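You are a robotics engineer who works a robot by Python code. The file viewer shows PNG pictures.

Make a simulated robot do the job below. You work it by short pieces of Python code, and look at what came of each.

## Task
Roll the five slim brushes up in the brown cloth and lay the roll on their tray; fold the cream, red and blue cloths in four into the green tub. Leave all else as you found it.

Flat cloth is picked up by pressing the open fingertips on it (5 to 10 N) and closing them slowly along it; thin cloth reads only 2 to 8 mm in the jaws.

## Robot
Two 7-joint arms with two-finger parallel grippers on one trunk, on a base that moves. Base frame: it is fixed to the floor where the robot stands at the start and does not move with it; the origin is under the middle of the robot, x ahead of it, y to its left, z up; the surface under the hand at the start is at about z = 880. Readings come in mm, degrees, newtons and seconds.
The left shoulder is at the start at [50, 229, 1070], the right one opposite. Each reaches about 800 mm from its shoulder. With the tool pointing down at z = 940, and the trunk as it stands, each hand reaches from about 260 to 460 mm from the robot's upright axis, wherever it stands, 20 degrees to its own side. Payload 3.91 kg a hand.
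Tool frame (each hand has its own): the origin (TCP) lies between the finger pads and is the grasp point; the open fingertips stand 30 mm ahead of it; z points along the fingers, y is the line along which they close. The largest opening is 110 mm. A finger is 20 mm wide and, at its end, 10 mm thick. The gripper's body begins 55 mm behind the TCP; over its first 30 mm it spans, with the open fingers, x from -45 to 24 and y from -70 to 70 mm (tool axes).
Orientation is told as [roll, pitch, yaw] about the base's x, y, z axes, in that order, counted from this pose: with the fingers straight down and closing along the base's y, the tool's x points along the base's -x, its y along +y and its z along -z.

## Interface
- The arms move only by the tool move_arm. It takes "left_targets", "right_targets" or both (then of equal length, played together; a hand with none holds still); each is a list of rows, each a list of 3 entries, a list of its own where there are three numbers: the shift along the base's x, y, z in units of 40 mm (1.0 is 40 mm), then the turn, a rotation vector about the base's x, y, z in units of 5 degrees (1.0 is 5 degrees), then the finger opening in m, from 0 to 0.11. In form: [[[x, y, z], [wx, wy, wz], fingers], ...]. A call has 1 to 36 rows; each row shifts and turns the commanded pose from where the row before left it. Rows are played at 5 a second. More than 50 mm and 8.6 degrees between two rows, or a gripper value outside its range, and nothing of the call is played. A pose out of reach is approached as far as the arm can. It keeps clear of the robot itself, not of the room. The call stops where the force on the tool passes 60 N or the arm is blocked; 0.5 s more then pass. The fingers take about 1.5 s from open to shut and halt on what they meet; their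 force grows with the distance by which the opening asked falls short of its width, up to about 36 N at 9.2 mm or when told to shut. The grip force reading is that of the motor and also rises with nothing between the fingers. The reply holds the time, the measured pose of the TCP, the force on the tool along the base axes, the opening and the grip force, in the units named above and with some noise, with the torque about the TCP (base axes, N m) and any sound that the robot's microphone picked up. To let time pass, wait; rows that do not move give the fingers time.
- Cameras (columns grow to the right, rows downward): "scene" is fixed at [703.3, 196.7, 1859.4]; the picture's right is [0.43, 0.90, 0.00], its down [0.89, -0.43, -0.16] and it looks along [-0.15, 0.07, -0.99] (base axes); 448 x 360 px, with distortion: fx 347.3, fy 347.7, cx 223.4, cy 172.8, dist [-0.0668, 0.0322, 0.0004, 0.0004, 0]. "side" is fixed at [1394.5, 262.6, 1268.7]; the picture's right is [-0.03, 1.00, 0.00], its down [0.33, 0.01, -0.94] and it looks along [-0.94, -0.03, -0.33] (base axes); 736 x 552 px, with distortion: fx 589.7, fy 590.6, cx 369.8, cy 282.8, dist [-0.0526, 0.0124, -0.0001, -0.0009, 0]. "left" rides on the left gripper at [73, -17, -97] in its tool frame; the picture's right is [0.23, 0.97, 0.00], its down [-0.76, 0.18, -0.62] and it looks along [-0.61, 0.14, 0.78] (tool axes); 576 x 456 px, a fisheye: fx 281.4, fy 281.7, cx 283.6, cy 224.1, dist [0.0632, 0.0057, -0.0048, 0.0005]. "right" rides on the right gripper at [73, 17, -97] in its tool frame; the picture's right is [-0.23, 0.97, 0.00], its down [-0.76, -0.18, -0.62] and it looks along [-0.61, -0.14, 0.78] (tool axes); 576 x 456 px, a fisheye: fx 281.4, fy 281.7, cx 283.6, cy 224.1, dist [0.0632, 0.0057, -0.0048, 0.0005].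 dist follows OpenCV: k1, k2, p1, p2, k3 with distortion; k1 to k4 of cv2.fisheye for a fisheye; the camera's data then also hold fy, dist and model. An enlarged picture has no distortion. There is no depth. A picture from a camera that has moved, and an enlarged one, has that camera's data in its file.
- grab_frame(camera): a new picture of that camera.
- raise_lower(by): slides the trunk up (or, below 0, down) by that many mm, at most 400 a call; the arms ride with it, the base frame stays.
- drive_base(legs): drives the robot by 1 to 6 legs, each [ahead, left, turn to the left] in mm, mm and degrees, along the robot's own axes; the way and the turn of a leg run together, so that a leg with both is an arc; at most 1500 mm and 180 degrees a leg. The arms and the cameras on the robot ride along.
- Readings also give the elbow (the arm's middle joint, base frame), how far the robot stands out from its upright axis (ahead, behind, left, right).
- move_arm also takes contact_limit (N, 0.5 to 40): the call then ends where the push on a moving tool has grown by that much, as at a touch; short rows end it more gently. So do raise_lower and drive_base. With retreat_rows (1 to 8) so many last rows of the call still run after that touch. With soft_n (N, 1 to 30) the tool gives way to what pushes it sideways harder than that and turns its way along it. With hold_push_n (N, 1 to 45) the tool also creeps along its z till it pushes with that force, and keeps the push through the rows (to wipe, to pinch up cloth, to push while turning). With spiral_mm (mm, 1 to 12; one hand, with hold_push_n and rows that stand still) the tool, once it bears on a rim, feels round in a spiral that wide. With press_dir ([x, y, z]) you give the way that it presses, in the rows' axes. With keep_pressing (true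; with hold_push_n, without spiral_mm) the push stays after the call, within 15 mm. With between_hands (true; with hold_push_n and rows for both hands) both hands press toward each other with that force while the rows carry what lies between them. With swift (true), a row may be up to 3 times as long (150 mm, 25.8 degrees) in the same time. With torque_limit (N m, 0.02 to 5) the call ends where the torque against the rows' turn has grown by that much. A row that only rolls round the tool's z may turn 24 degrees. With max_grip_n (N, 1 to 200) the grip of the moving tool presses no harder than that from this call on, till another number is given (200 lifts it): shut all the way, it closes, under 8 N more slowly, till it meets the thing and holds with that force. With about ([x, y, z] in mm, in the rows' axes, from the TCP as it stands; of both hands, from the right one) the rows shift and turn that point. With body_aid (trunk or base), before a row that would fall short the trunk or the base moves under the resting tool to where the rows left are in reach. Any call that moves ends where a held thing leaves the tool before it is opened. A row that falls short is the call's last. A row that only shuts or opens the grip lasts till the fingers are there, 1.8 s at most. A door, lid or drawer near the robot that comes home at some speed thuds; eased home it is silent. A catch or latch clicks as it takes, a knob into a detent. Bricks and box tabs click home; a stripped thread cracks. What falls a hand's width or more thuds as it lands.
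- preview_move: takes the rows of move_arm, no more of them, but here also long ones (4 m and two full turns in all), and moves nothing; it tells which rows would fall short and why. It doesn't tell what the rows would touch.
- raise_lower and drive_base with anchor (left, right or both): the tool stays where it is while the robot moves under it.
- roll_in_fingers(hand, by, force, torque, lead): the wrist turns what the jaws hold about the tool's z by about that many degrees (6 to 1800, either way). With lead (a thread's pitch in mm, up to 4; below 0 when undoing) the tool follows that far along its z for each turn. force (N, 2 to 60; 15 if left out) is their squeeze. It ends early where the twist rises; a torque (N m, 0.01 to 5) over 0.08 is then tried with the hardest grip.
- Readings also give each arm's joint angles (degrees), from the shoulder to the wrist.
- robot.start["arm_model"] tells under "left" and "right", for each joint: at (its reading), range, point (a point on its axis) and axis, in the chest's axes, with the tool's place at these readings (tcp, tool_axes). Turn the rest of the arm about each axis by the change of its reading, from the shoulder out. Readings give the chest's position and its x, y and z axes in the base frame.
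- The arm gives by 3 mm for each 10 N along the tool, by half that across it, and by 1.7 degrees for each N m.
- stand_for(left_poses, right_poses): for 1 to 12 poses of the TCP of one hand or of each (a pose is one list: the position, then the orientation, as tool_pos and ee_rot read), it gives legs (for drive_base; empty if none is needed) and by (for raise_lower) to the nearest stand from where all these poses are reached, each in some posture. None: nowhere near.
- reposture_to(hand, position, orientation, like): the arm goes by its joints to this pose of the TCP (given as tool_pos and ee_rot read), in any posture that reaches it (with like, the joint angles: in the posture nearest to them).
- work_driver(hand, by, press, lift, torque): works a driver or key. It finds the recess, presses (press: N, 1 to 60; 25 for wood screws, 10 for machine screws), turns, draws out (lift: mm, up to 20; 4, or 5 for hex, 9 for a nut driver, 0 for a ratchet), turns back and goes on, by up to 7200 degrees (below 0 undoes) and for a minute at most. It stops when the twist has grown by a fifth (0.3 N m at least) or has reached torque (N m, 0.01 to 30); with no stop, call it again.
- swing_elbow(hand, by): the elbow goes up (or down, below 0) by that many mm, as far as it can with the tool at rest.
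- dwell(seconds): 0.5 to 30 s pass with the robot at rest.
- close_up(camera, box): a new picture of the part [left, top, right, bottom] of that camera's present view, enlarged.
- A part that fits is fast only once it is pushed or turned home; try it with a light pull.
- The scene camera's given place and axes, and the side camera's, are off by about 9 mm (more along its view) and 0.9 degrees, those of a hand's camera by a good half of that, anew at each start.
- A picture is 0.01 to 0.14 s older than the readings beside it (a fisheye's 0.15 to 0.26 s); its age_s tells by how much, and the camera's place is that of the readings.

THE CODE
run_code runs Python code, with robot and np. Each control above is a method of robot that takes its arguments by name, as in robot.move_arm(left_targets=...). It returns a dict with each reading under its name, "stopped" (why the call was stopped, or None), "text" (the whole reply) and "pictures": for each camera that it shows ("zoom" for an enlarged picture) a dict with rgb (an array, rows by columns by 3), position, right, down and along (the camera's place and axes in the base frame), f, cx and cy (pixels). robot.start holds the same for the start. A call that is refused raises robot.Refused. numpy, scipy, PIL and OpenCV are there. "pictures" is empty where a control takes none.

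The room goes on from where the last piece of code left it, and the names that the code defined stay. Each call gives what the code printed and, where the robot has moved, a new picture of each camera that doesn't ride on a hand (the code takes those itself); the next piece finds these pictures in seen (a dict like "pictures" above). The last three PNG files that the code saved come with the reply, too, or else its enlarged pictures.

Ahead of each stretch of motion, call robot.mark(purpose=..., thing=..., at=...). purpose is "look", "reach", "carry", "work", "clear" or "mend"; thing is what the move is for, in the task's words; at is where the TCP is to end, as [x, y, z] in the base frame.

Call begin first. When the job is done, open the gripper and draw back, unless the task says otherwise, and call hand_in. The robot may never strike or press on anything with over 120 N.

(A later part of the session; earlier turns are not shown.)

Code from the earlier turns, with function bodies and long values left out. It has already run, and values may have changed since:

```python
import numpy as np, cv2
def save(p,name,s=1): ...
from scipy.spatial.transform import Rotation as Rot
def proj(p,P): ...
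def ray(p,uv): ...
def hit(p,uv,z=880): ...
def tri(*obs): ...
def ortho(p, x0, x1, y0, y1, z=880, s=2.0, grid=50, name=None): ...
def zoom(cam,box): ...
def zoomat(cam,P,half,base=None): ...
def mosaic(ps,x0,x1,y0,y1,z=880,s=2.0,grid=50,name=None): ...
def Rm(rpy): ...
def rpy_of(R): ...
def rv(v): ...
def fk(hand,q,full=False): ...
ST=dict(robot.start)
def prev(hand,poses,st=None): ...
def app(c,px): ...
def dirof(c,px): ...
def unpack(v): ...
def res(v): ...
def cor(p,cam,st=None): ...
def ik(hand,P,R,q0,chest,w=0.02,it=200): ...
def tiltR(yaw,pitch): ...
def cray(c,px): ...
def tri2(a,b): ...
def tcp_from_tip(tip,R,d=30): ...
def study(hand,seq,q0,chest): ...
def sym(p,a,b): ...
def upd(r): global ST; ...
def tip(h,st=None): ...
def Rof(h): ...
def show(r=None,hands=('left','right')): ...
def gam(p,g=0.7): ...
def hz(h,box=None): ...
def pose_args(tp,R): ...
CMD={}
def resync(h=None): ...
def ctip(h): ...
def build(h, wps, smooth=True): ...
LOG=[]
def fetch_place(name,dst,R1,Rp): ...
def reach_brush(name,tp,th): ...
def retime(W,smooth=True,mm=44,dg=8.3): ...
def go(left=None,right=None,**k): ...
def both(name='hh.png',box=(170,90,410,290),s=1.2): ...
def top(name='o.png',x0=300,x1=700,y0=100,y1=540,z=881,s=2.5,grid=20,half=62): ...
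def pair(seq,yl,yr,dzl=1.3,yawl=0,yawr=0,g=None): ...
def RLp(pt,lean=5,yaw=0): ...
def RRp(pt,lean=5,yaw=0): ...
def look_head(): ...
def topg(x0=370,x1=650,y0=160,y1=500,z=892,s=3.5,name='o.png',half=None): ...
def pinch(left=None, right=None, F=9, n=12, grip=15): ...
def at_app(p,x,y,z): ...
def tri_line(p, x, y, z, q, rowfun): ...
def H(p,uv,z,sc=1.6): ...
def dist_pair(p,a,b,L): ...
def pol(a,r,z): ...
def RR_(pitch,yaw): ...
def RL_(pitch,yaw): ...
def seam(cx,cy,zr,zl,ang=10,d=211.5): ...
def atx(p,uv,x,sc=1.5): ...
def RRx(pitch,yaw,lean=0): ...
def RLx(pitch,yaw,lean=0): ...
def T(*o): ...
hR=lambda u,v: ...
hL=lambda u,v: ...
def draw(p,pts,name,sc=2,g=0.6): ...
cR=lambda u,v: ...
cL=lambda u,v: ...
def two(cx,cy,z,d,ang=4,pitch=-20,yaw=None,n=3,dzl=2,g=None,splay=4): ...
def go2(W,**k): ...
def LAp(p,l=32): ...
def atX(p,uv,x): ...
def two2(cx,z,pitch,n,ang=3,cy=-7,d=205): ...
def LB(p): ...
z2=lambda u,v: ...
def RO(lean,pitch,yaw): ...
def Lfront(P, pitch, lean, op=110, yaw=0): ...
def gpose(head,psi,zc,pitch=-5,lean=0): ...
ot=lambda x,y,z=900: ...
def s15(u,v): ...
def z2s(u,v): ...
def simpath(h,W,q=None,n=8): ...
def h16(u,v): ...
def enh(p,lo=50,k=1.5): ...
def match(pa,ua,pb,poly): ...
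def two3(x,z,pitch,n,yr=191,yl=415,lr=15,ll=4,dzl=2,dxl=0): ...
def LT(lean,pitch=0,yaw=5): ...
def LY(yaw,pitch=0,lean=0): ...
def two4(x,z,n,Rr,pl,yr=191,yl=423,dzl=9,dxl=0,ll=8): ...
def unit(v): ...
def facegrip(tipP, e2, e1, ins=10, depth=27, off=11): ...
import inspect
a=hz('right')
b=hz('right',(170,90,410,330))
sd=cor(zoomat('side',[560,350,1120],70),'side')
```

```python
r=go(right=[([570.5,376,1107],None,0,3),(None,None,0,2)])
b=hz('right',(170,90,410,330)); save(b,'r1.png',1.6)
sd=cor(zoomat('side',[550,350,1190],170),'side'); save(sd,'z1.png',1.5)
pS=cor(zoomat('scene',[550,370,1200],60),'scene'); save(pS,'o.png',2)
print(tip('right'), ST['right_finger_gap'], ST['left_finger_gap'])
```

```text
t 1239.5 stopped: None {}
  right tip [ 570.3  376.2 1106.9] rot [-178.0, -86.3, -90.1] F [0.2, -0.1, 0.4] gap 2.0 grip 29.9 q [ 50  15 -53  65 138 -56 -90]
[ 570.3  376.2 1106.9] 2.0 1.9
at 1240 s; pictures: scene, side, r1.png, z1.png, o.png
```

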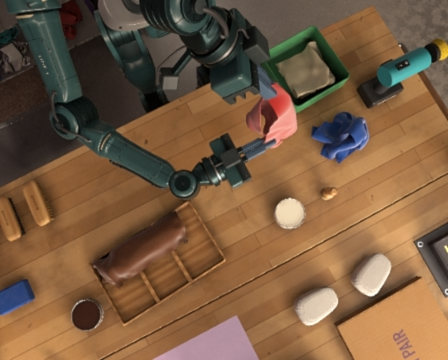

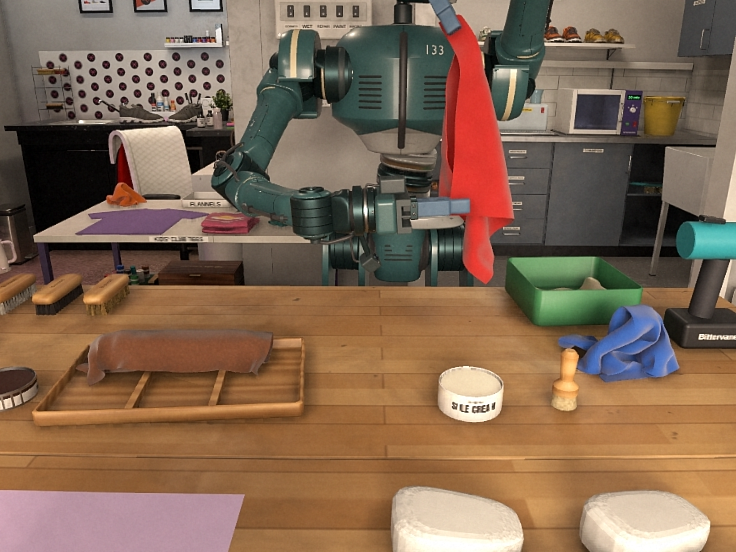

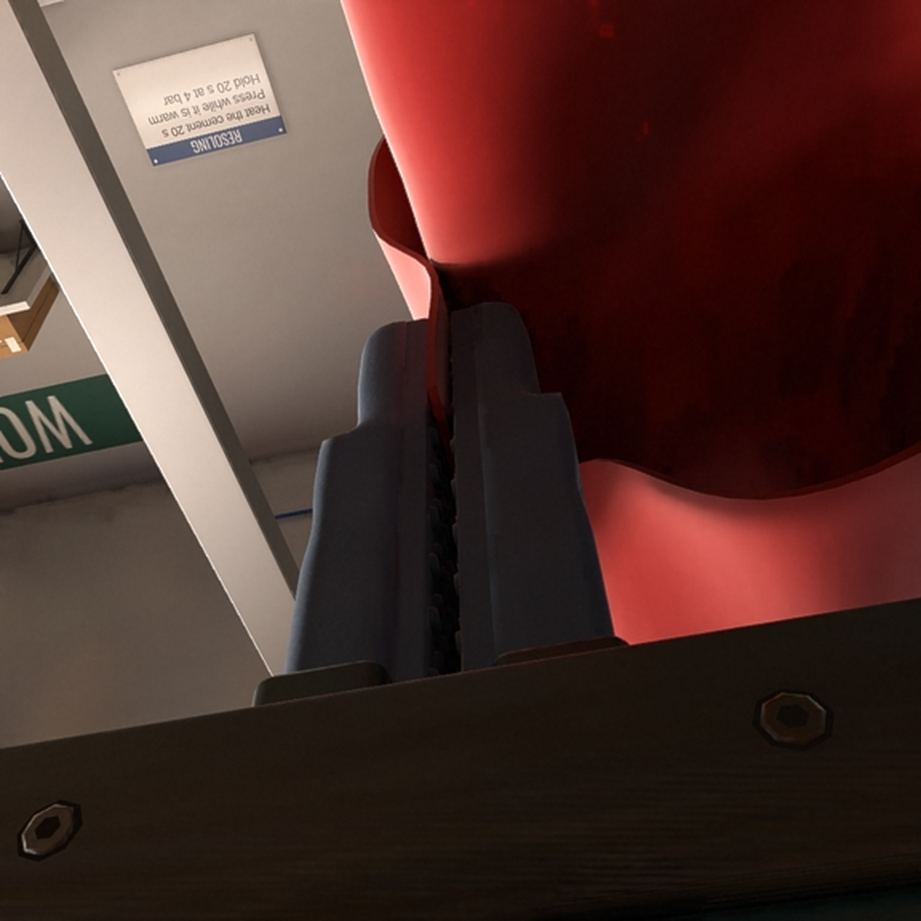

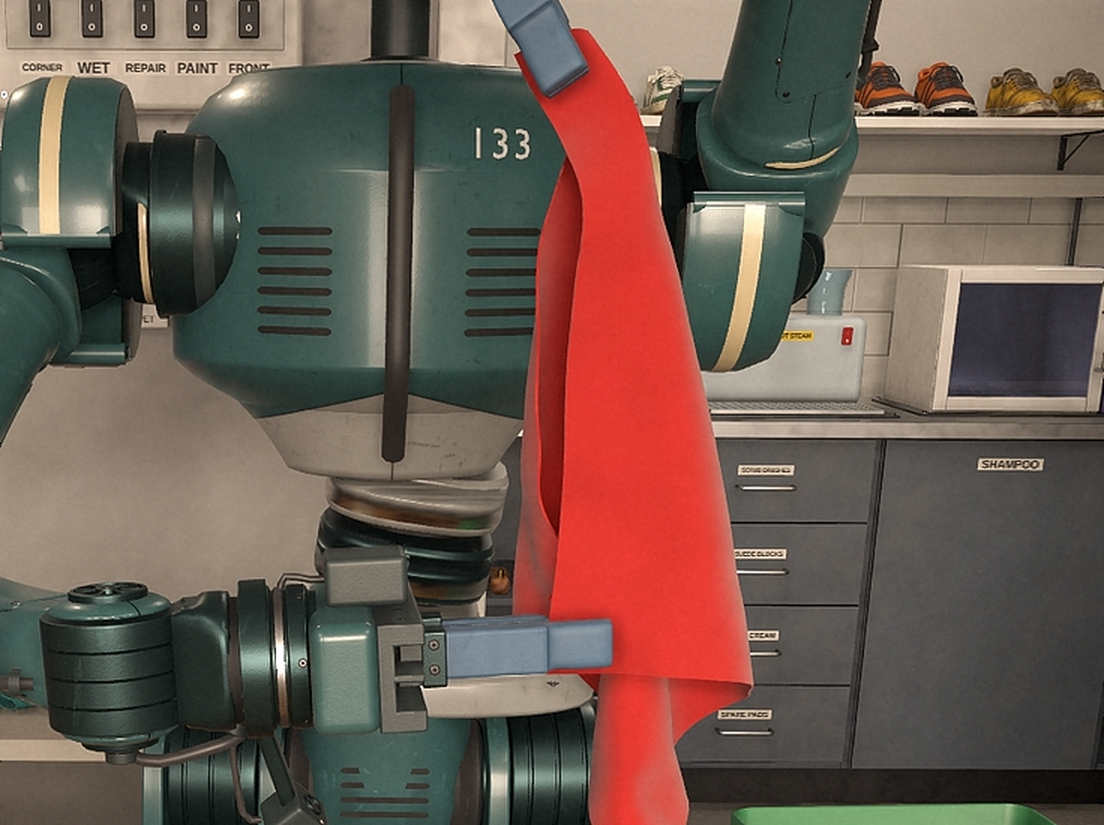

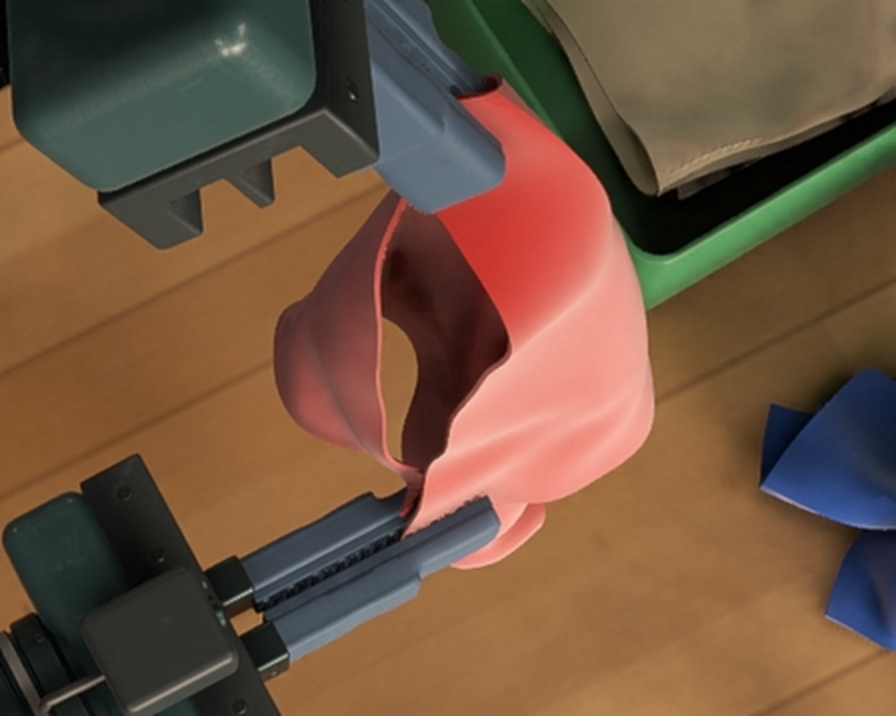

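```python
pS=cor(zoomat('scene',[568,352,1115],18),'scene'); save(pS,'o.png',2)
sd=cor(zoomat('side',[565,350,1130],50),'side'); save(sd,'z1.png',1.5)
b=hz('left'); save(b,'l0.png',1.6)
```

```text
at 1240 s; pictures: o.png, z1.png, l0.png
```

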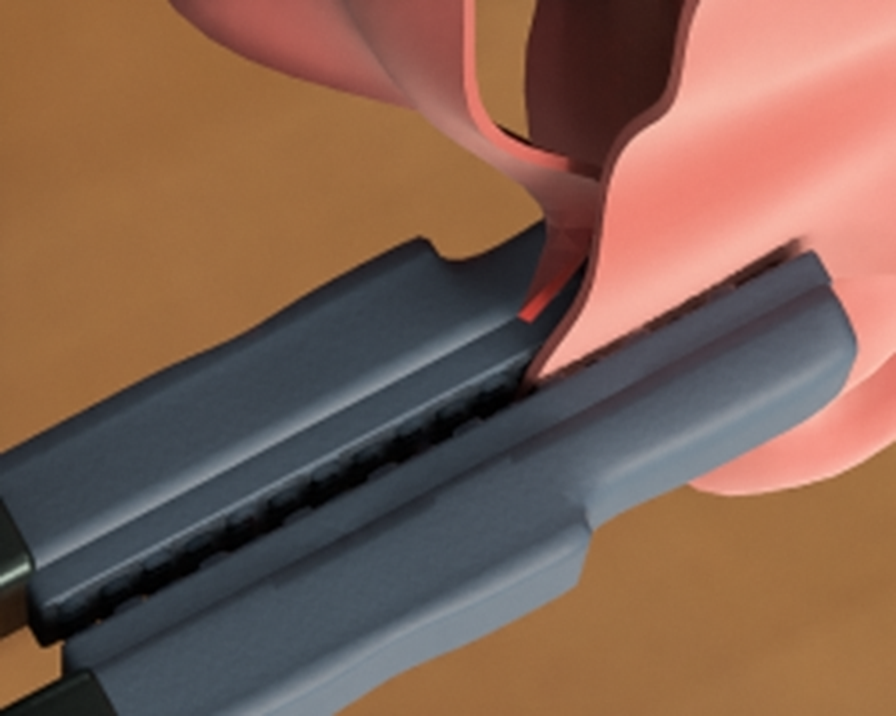

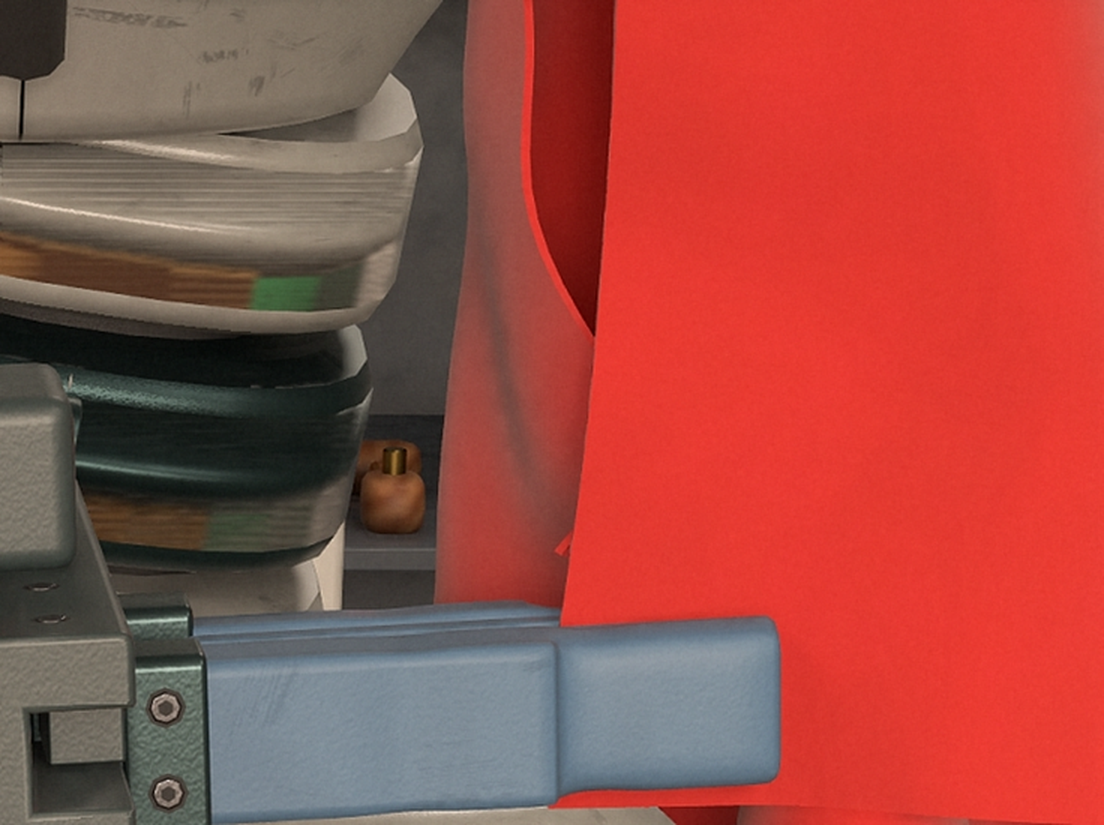

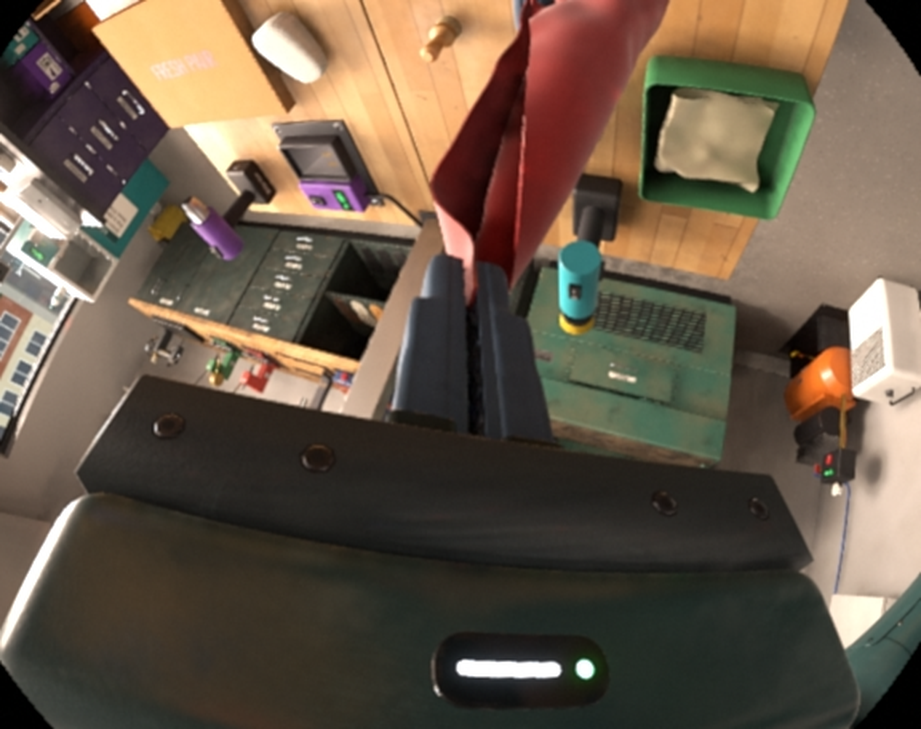

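```python
R0=Rof('left'); R1=RO(-62,0,60)
d=Rot.from_matrix(R1@R0.T).as_rotvec(); print(np.degrees(d))
def sl(a): return Rot.from_rotvec(d*a).as_matrix()@R0
WL=[([540,375,1335],sl(.25)),([525,400,1300],sl(.55)),([510,413,1230],sl(.82)),([502,415,1180],R1)]
WR=[([555,310,1135],RRx(0,2,70)),([530,235,1175],RRx(-6,0,40)),([510,195,1178],RRx(-10,0,20)),([502,190,1172],RRx(-12,0,10))]
for P,R in WL: print(np.round(R[:,0],2),np.round(R[:,2],2))
simpath('left',WL); simpath('right',WR)
```

```text
[-56.   32.3  53.8]
[-0.  -0.9 -0.5] [ 0.2  0.5 -0.8]
[ 0.2 -0.9 -0.3] [-0.1  0.2 -1. ]
[ 0.4 -0.9 -0.1] [-0.3 -0.1 -1. ]
[ 0.5 -0.8  0.1] [-0.3 -0.3 -0.9]
[ 540  375 1335] [ 122.   -2.  -92.   49.   93. -115. -172.] 44.1 58.6 elbow [ 350.  488. 1433.]
[ 525  400 1300] [ 116.   11.  -87.   57.  106. -115. -172.] 33.2 38.8 elbow [ 363.  555. 1407.]
[ 510  413 1230] [ 100.   23.  -73.   70.  109. -115. -172.] 14.0 19.1 elbow [ 373.  623. 1327.]
[ 502  415 1180] [  85.   29.  -61.   77.  107. -115. -172.] 0.0 9.9 elbow [ 365.  653. 1257.]
[ 555  310 1135] [  69.   -4.  -29.   13.  120. -113. -165.] 8.0 8.7 elbow [ 380.   89. 1177.]
[ 530  235 1175] [ 170.  -23.  -49.    2.   91. -107. -172.] 605.1 107.4 elbow [ 122.  194. 1549.]
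[ 510  195 1178] [ 170.  -23.  -54.    2.   87. -108. -172.] 586.2 101.7 elbow [ 123.  195. 1549.]
[ 502  190 1172] [ 170.  -23.  -56.    2.   85. -106. -172.] 587.8 101.0 elbow [ 124.  196. 1548.]
at 1240 s; pictures: none, as the robot has not moved
```

```python
R0=np.diag([-1.,1,-1])
print(np.round(Rof('left'),2), tip('left'), tip('right'))
import types
gl=set()
for k,v in list(globals().items()):
    if isinstance(v,types.FunctionType):
        for n in v.__code__.co_names:
            if n in globals() and not callable(globals()[n]) and not isinstance(globals()[n],types.ModuleType): gl.add(n)
print(gl)
```

```text
[[-0.2 -0.9  0.4]
 [-0.8  0.4  0.5]
 [-0.6 -0.2 -0.8]] [ 543.8  349.2 1330. ] [ 570.3  377.4 1100.2]
{'pT', 'ontable', 'ST', 'cams', 'AM', 'org', 'S0', 'TP', 'cn', 'CMD', 'CAL', 'LIM', 'robot', 'FO', 'names', 'L', 'R0', 'LOG', 'OB', 'd'}
at 1240 s; pictures: none, as the robot has not moved
```

```python
Rt=RRx(0,2,94); print(np.degrees(Rot.from_matrix(Rt.T@CMD['right'][1]).as_rotvec()))
resync(); CMD['left'][2]=0.0; CMD['right'][2]=0.0
print(np.round(Rof('right'),2), np.round(Rt,2))
Ra=Rof('left'); Rb=RO(-62,0,60)
dv=Rot.from_matrix(Rb@Ra.T).as_rotvec(); print(np.degrees(dv))
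def sl(a): return Rot.from_rotvec(dv*a).as_matrix()@Ra
WL=[([540,372,1333],sl(.25)),([525,397,1302],sl(.55)),([508,410,1236],sl(.82)),([500,412,1188],Rb)]
WR=[([555,308,1130],RRx(0,2,70)),([530,230,1172],RRx(-6,0,40)),([510,189,1177],RRx(-10,0,20)),([502,184,1171],RRx(-12,0,10))]
for P,R in WL: print(np.round(R[:,0],2),np.round(R[:,2],2))
simpath('left',WL); simpath('right',WR)
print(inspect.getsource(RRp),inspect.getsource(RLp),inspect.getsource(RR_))
```

```text
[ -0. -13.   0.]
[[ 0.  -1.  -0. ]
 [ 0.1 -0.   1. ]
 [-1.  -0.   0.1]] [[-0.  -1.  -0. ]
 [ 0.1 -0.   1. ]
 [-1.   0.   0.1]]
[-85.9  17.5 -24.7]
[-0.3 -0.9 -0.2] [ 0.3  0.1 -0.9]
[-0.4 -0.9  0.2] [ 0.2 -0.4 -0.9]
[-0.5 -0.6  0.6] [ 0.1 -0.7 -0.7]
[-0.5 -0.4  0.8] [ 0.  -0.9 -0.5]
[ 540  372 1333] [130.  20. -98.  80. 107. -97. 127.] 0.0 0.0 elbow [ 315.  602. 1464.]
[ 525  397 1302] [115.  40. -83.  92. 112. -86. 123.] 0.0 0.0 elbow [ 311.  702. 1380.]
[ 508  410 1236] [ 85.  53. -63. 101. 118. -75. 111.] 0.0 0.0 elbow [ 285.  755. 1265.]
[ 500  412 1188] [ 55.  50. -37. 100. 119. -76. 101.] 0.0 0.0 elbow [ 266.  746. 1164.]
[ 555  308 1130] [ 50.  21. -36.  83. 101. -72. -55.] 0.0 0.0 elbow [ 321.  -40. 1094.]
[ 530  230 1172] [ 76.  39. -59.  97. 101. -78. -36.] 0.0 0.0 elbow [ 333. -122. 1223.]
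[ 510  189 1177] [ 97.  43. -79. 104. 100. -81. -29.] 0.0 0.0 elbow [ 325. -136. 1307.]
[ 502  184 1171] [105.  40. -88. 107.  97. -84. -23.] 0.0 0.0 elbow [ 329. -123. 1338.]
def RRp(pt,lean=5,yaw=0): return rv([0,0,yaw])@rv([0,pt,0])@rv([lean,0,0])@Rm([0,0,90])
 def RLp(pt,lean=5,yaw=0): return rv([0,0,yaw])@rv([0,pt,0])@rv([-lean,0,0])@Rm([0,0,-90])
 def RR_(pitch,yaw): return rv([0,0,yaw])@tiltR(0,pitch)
at 1240 s; pictures: none, as the robot has not moved
```

```python
robot.mark(purpose='work',thing='red cloth',at=[502,184,1200])
r=go(left=[(P,R,0,5) for P,R in WL],right=[(P,R,0,5) for P,R in WR])
robot.dwell(seconds=1.0)
sd=cor(zoomat('side',[502,300,1060],150),'side'); save(sd,'z1.png',1.5)
pS=cor(zoomat('scene',[502,300,1100],90),'scene'); save(pS,'o.png',2)
both()
```

```text
t 1244.6 stopped: None {}
  left tip [ 499.8  411.6 1188.3] rot [-43.3, 49.8, 39.0] F [-2.3, 2.0, 0.1] gap 1.9 grip 35.7 q [ 91  61 -88 100 145 -58  84]
  right tip [ 502.2  183.6 1171.1] rot [-12.2, -9.9, 91.9] F [0.0, -0.2, -0.5] gap 2.0 grip 29.9 q [101  39 -83 106  95 -87 -22]
at 1246 s; pictures: scene, side, z1.png, o.png, hh.png
```

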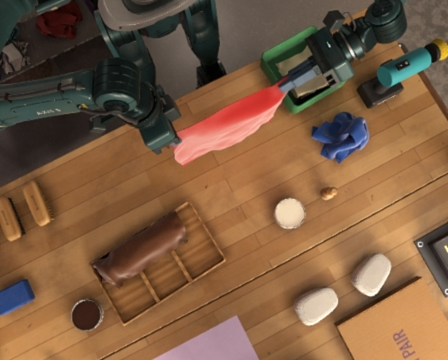

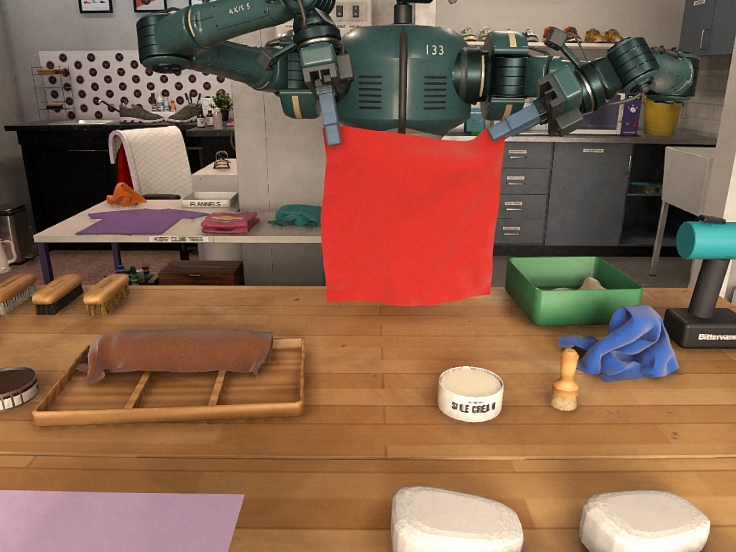

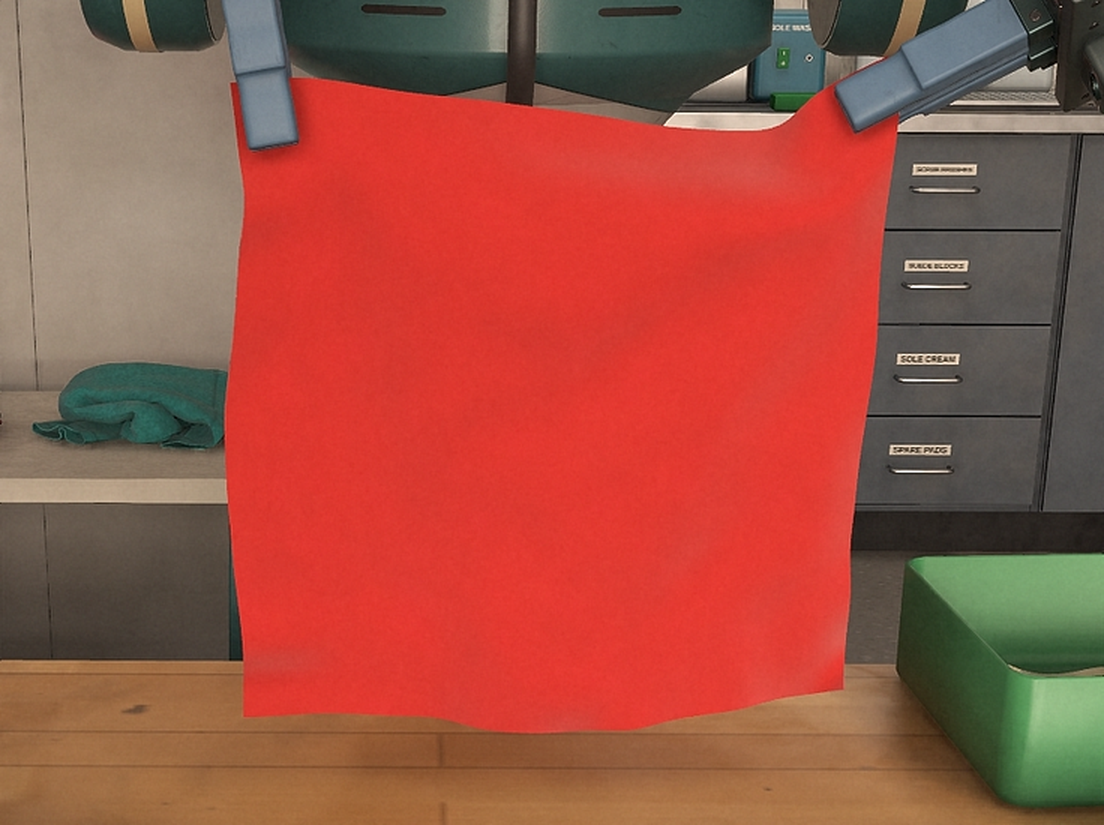

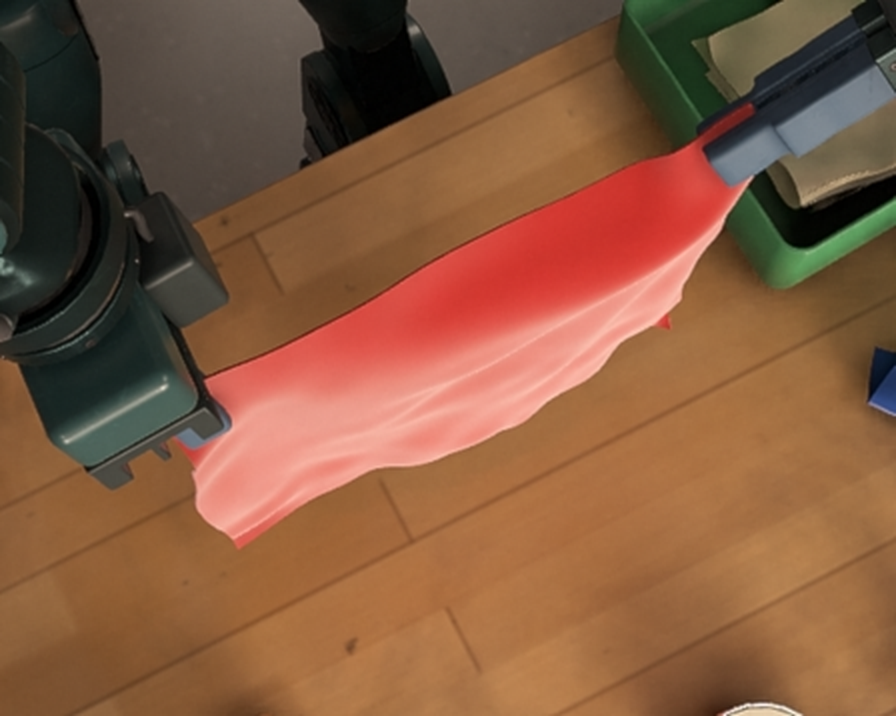

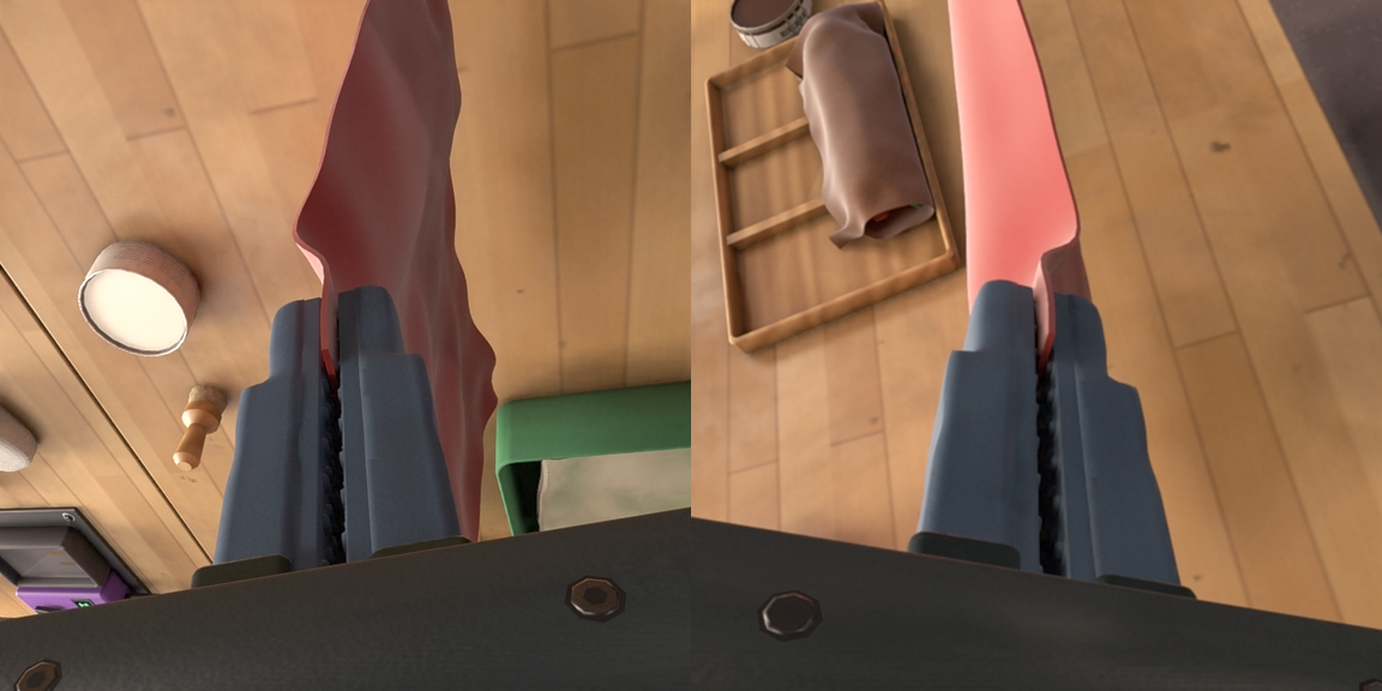

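```python
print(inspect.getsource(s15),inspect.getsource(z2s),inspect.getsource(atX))
print('BR',T((sd,s15(245,716)),(pS,z2s(238,548))))
print('BL',T((sd,s15(843,689)),(pS,z2s(670,328))))
for uv in [(231,83),(292,78),(520,104),(740,131),(835,88),(898,122),(540,733)]: print(uv,np.round(atX(sd,s15(*uv),502)))
print(type(LOG),len(LOG)); print(str(LOG[-1])[:600])
```

```text
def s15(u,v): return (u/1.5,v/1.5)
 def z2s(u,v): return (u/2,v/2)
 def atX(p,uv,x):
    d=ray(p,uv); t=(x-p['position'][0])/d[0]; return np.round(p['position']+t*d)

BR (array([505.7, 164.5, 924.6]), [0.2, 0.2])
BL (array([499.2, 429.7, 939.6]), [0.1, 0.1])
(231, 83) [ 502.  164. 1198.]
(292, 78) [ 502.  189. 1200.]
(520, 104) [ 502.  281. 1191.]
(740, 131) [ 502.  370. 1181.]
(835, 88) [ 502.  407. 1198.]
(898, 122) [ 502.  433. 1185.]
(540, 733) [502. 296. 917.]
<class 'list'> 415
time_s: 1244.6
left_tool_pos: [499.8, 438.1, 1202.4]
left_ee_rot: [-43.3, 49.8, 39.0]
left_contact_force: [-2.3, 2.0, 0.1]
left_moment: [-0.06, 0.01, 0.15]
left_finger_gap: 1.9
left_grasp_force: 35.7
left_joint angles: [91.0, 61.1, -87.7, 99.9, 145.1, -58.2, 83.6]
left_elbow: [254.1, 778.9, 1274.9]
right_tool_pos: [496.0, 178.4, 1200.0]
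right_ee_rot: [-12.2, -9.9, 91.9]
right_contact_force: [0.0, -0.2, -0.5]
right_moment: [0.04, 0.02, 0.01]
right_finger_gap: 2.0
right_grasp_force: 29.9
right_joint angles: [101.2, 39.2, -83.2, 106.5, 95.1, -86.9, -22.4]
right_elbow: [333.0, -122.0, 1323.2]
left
at 1246 s; pictures: none, as the robot has not moved
```

```python
import re
def parse(t):
    o={}
    for k in ['time_s','left_tool_pos','left_ee_rot','right_tool_pos','right_ee_rot','left_finger_gap','right_finger_gap','left_elbow']:
        m=re.search(k+r': (.*)',t)
        if m: o[k]=eval(m.group(1))
    return o
for t in LOG[-50:]:
    o=parse(str(t))
    if 'left_tool_pos' not in o: continue
    s=''
    for h in ('right','left'):
        R=Rm(o[h+'_ee_rot']); s+=f" {h} {np.round(np.array(o[h+'_tool_pos'])+30*R[:,2])} z{np.round(R[:,2],2)} x{np.round(R[:,0],1)} g{o[h+'_finger_gap']}"
    if 1080<o['time_s']<1190: print(o['time_s'],s)
```

```text
1085.5  right [502. 172. 900.] z[ 0.6  0.1 -0.8] x[ 0.1 -1.  -0.1] g2.0 left [497. 409. 902.] z[ 0.6 -0.1 -0.8] x[ 0.   1.  -0.1] g2.0
1087.9  right [636. 183. 977.] z[ 0.1  0.3 -1. ] x[ 0.  -1.  -0.3] g2.0 left [636. 419. 980.] z[ 0.1 -0.1 -1. ] x[ 0.   1.  -0.1] g1.9
1091.2  right [504. 174. 901.] z[ 0.6  0.2 -0.8] x[ 0.1 -1.  -0.1] g2.0 left [501. 412. 903.] z[ 0.6 -0.1 -0.8] x[ 0.   1.  -0.1] g1.9
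1095.1  right [ 446.   93. 1031.] z[ 0.2  0.  -1. ] x[ 0. -1. -0.] g40.1 left [484. 333. 985.] z[ 0.1  0.1 -1. ] x[-0.9  0.5  0. ] g38.9
1097.2  right [ 445.   93. 1031.] z[ 0.2  0.  -1. ] x[ 0. -1. -0.] g40.1 left [533. 282. 890.] z[ 0. -0. -1.] x[-1. -0.  0.] g44.9
1098.2  right [ 445.   93. 1031.] z[ 0.2  0.  -1. ] x[ 0. -1. -0.] g40.1 left [533. 283. 883.] z[ 0. -0. -1.] x[-1. -0. -0.] g45.1
1105.2  right [ 445.   93. 1032.] z[ 0.2  0.  -1. ] x[ 0. -1. -0.] g40.1 left [534. 282. 883.] z[ 0. -0. -1.] x[-1. -0. -0.] g3.1
1106.8  right [ 445.   93. 1032.] z[ 0.2  0.  -1. ] x[ 0. -1. -0.] g40.1 left [530. 286. 961.] z[ 0. -0. -1.] x[-1. -0. -0.] g3.1
1109.4  right [ 445.   93. 1031.] z[ 0.2  0.  -1. ] x[ 0. -1. -0.] g40.1 left [ 462.  380. 1090.] z[ 0.1  0.  -1. ] x[-1.  -0.1 -0. ] g3.1
1113.9  right [ 445.   93. 1031.] z[ 0.2  0.  -1. ] x[ 0. -1. -0.] g40.1 left [398. 607. 946.] z[ 0.1 -0.6 -0.8] x[-1.  -0.1  0. ] g2.9
1116.2  right [ 445.   93. 1031.] z[ 0.2  0.  -1. ] x[ 0. -1. -0.] g40.1 left [393. 643. 914.] z[ 0.  -0.4 -0.9] x[-1.  -0.1 -0. ] g2.9
1120.9  right [ 455.  454. 1070.] z[-0.1  0.9 -0.3] x[ 0.  -0.3 -1. ] g49.1 left [ 460.  591. 1091.] z[ 0.  -0.1 -1. ] x[ 0.1 -1.   0.1] g2.9
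1124.0  right [ 460.  373. 1087.] z[ 0.  1. -0.] x[ 0. -0. -1.] g25.7 left [ 469.  498. 1212.] z[ 0.  -0.2 -1. ] x[-0.1 -1.   0.2] g2.9
1126.8  right [ 478.  461. 1109.] z[-0.1  1.   0. ] x[ 0.  0. -1.] g19.6 left [ 469.  498. 1212.] z[ 0.  -0.2 -1. ] x[-0.1 -1.   0.2] g2.9
1127.7  right [ 479.  460. 1109.] z[-0.1  1.   0. ] x[ 0.  0. -1.] g1.9 left [ 469.  498. 1212.] z[ 0.  -0.2 -1. ] x[-0.1 -1.   0.2] g2.9
1130.5  right [ 500.  338. 1196.] z[ 0.   0.9 -0.4] x[ 0.  -0.4 -0.9] g1.9 left [ 461.  422. 1261.] z[ 0.1 -0.2 -1. ] x[-0.9 -0.5 -0. ] g2.7
1135.9  right [ 491.  239. 1310.] z[ 0.2  0.5 -0.9] x[ 0.1 -0.9 -0.5] g1.9 left [ 494.  411. 1155.] z[ 0.  -1.  -0.1] x[ 0.   0.1 -1. ] g35.9
1143.2  right [ 486.  248. 1320.] z[ 0.4 -0.2 -0.9] x[-0.7  0.5 -0.5] g1.9 left [ 451.  363. 1082.] z[ 0.6 -0.8 -0.2] x[-0.1  0.1 -1. ] g29.8
1146.9  right [ 485.  248. 1320.] z[ 0.4 -0.2 -0.9] x[-0.7  0.5 -0.5] g1.9 left [ 421.  316. 1080.] z[ 0.6 -0.8 -0.1] x[-0.1  0.1 -1. ] g29.8
1148.9  right [ 486.  248. 1320.] z[ 0.4 -0.2 -0.9] x[-0.7  0.5 -0.5] g1.9 left [ 474.  229. 1092.] z[ 0.8 -0.6  0.1] x[ 0.1 -0.1 -1. ] g26.9
1150.0  right [ 485.  248. 1320.] z[ 0.4 -0.2 -0.9] x[-0.7  0.5 -0.5] g1.9 left [ 486.  225. 1094.] z[ 0.8 -0.6  0.1] x[ 0.1 -0.1 -1. ] g20.7
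1150.9  right [ 485.  248. 1320.] z[ 0.4 -0.2 -0.9] x[-0.7  0.5 -0.5] g1.9 left [ 486.  225. 1094.] z[ 0.8 -0.6  0.1] x[ 0.1 -0.1 -1. ] g1.9
1152.8  right [ 599.  232. 1253.] z[ 0.3  0.1 -1. ] x[-0.8  0.6 -0.2] g1.9 left [ 456.  262. 1102.] z[ 0.7 -0.7 -0. ] x[-0. -0. -1.] g1.9
1156.2  right [ 496.  199. 1199.] z[ 0.   0.8 -0.6] x[-0.6  0.5  0.7] g1.9 left [ 493.  400. 1153.] z[-0.  -1.  -0.2] x[ 0.   0.2 -1. ] g1.9
1159.8  right [ 498.  189. 1185.] z[-0.   0.9 -0.5] x[-0.5  0.4  0.8] g1.9 left [ 503.  419. 1170.] z[ 0.2 -0.2 -1. ] x[ 0.   1.  -0.2] g1.9
1164.2  right [ 664.  196. 1002.] z[ 0.   0.8 -0.6] x[-0.4  0.5  0.7] g1.9 left [ 669.  429. 1004.] z[ 0.1 -0.1 -1. ] x[ 0.   1.  -0.1] g1.9
1167.3  right [544. 179. 900.] z[ 0.   0.6 -0.8] x[-1. -0. -0.] g1.9 left [541. 415. 901.] z[ 0.6 -0.1 -0.8] x[ 0.1  1.  -0.1] g1.9
1171.4  right [ 466.   90. 1039.] z[ 0.2  0.  -1. ] x[-0.5 -0.9 -0.1] g38.8 left [515. 348. 985.] z[ 0.1  0.2 -1. ] x[-0.9  0.5  0. ] g64.8
1173.6  right [ 467.   90. 1038.] z[ 0.2  0.  -1. ] x[-0.5 -0.9 -0.1] g38.8 left [579. 294. 889.] z[ 0.1  0.  -1. ] x[-1.  -0.1 -0.1] g83.8
1174.4  right [ 466.   90. 1039.] z[ 0.2  0.  -1. ] x[-0.5 -0.9 -0.1] g38.8 left [579. 294. 885.] z[ 0.1  0.  -1. ] x[-1.  -0.1 -0.1] g83.8
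1182.6  right [ 466.   90. 1039.] z[ 0.2  0.  -1. ] x[-0.5 -0.9 -0.1] g38.8 left [579. 292. 885.] z[ 0.1  0.  -1. ] x[-1.  -0.1 -0.1] g6.1
1185.9  right [ 467.   90. 1038.] z[ 0.2  0.  -1. ] x[-0.5 -0.9 -0.1] g38.8 left [ 493.  381. 1090.] z[ 0.1  0.  -1. ] x[-1.  -0.1 -0.1] g6.1
at 1246 s; pictures: none, as the robot has not moved
```

```python
def twoM(x,z,n,pr,Rl,yr=180,yl=411,dzl=4,dxl=0,lr=8):
    return ([x,yr,z],RRx(pr,0,lr),0,n),([x+dxl,yl,z+dzl],Rl,0,n)
W=[twoM(503,1156,2,-12,RO(-62,0,60),dzl=5),twoM(537,1114,4,-11,RO(-60,0,60),dzl=5),twoM(598,1058,5,-9,RO(-57,0,58)),twoM(644,1014,4,-7,RO(-54,0,56)),twoM(663,993,3,-6,RO(-53,0,55))]
simpath('left',[(w[1][0],w[1][1]) for w in W]); simpath('right',[(w[0][0],w[0][1]) for w in W])
robot.mark(purpose='work',thing='red cloth',at=[660,176,1022])
r=go2(W)
pS=topg(440,720,120,480,881,2.6)
sd=cor(zoomat('side',[620,300,930],170),'side'); save(sd,'z1.png',1.5)
```

```text
[ 503  411 1161] [ 50.  48. -34.  99. 115. -77.  99.] 0.0 0.0 elbow [ 262.  739. 1144.]
[ 537  411 1119] [ 50.  43. -37.  90. 111. -78.  92.] 0.0 0.0 elbow [ 277.  719. 1133.]
[ 598  411 1062] [ 55.  34. -42.  69. 107. -81.  78.] 0.0 0.0 elbow [ 313.  677. 1133.]
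[ 644  411 1018] [ 61.  24. -44.  47. 102. -83.  65.] 0.0 0.0 elbow [ 346.  630. 1144.]
[663 411 997] [ 65.  17. -42.  31.  97. -85.  56.] 0.0 0.0 elbow [ 364.  596. 1157.]
[ 503  180 1156] [105.  39. -90. 107.  96. -84. -22.] 0.0 0.0 elbow [ 331. -121. 1336.]
[ 537  180 1114] [ 98.  37. -90. 100.  91. -82. -27.] 0.0 0.0 elbow [ 344. -110. 1306.]
[ 598  180 1058] [ 88.  30. -87.  82.  86. -80. -38.] 0.0 0.0 elbow [ 366.  -76. 1265.]
[ 644  180 1014] [ 82.  21. -83.  63.  83. -79. -49.] 0.0 0.0 elbow [ 380.  -35. 1233.]
[663 180 993] [ 79.  16. -81.  53.  81. -79. -55.] 0.0 0.0 elbow [ 385.   -9. 1219.]
t 1249.8 stopped: None {}
  left tip [662.1 410.4 997.2] rot [-37.6, 40.7, 40.3] F [-2.4, 1.5, 0.4] gap 1.9 grip 36.6 q [ 75  23 -85  32 138 -75  50]
  right tip [662.8 179.8 992.4] rot [-6.2, -8.3, 91.1] F [0.0, 0.4, -0.6] gap 2.0 grip 30.1 q [ 83  17 -89  52  89 -75 -55]
at 1250 s; pictures: scene, side, o.png, z1.png
```

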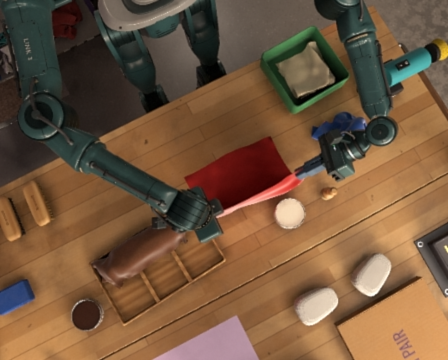

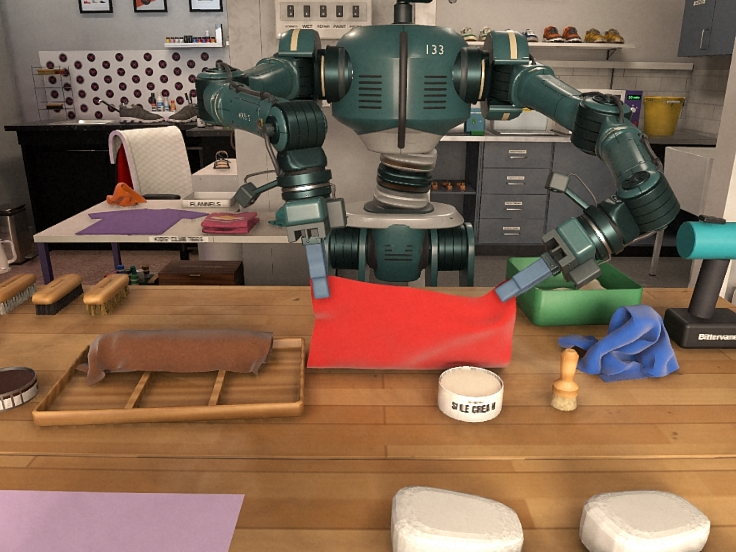

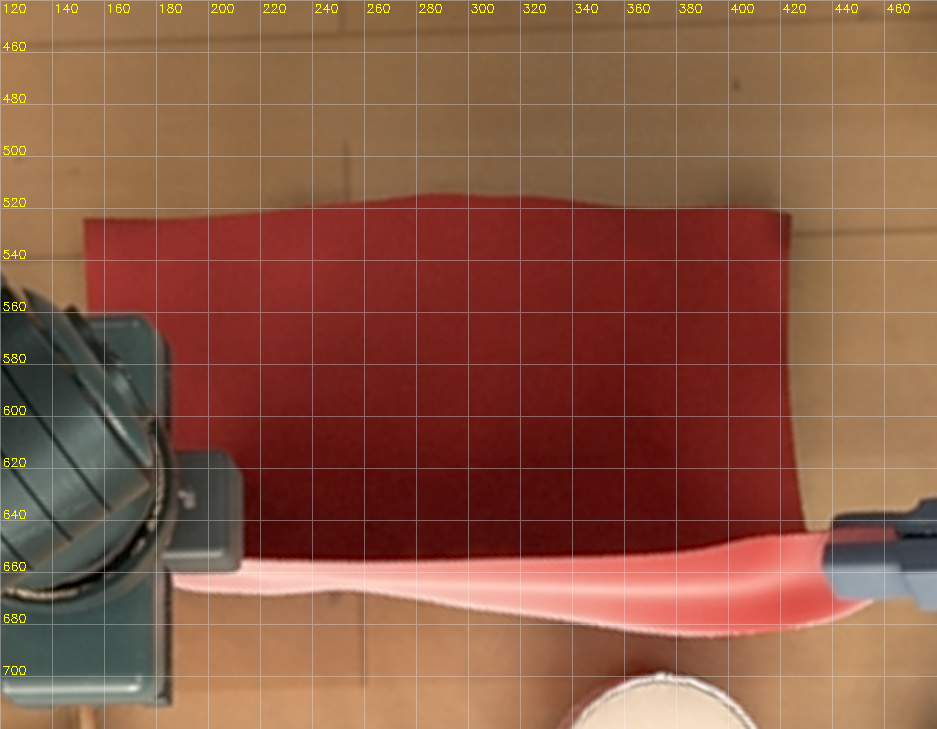

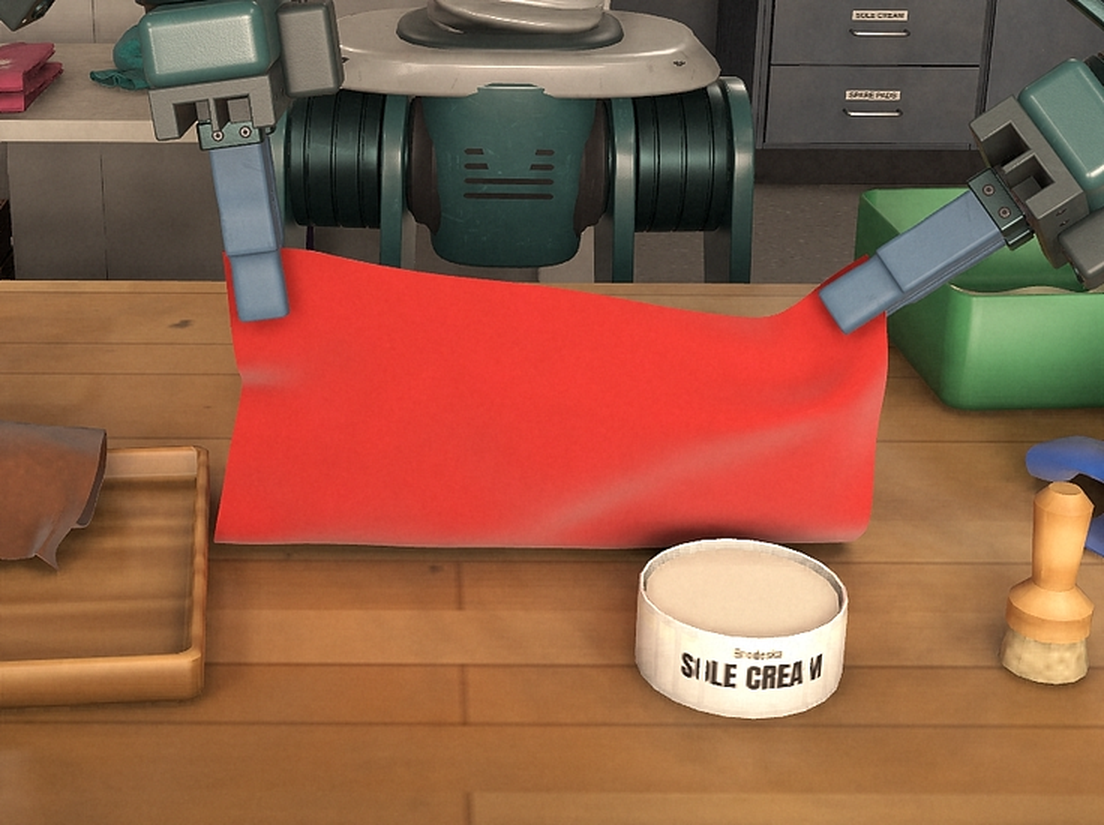

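```python
W=[twoM(668,977,2,-7,RO(-52,0,53),yr=178,yl=409,dzl=4),
   twoM(633,968,3,-14,RO(-48,0,38),yr=174,yl=406,dzl=5,dxl=-5),
   twoM(593,943,4,-24,RO(-41,0,18),yr=170,yl=402,dzl=4,dxl=-11),
   twoM(563,913,4,-32,RO(-35,0,5),yr=168,yl=400,dzl=1,dxl=-16),
   twoM(551,901,3,-36,RO(-33,2,0),yr=167,yl=399,dzl=-1,dxl=-18)]
simpath('left',[(w[1][0],w[1][1]) for w in W]); simpath('right',[(w[0][0],w[0][1]) for w in W])
robot.mark(purpose='work',thing='red cloth',at=[533,163,925])
r=go2(W)
pS=topg(440,720,120,480,885,2.6)
sd=cor(zoomat('side',[580,290,900],140),'side'); save(sd,'z1.png',1.5)
a,b=both()
```

```text
[668 409 981] [ 67.  13. -40.  22.  94. -85.  49.] 0.0 0.0 elbow [ 371.  577. 1165.]
[628 406 973] [ 57.  25. -47.  52.  97. -79.  49.] 0.0 0.0 elbow [ 334.  634. 1127.]
[582 402 947] [ 53.  32. -54.  70.  94. -73.  40.] 0.0 0.0 elbow [ 308.  670. 1118.]
[547 400 914] [ 50.  36. -60.  80.  89. -69.  34.] 0.0 0.0 elbow [ 293.  686. 1114.]
[533 399 900] [ 51.  36. -63.  80.  88. -69.  30.] 0.0 0.0 elbow [ 293.  686. 1114.]
[668 178 977] [ 77.  16. -79.  51.  78. -78. -56.] 0.0 0.0 elbow [ 383.   -6. 1209.]
[633 174 968] [ 73.  27. -80.  74.  70. -73. -43.] 0.0 0.0 elbow [ 361.  -62. 1194.]
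[593 170 943] [ 64.  35. -79.  94.  52. -68. -31.] 0.0 0.0 elbow [ 327. -102. 1161.]
[563 168 913] [ 52.  38. -75. 104.  34. -66. -25.] 0.0 0.0 elbow [ 291. -118. 1120.]
[551 167 901] [ 44.  39. -70. 107.  24. -66. -24.] 0.0 0.0 elbow [ 267. -120. 1095.]
t 1253.6 stopped: None {}
  left tip [532.9 399.  899.4] rot [-33.0, 1.5, -1.4] F [-1.1, -0.7, 0.6] gap 1.9 grip 36.3 q [ 73  40 -98  81 112 -51  26]
  right tip [551.  167.6 900.7] rot [-36.2, -6.8, 95.0] F [0.1, 2.2, -0.4] gap 2.0 grip 29.6 q [  70   40 -102  107   29  -56   -4]
at 1254 s; pictures: scene, side, o.png, z1.png, hh.png
```

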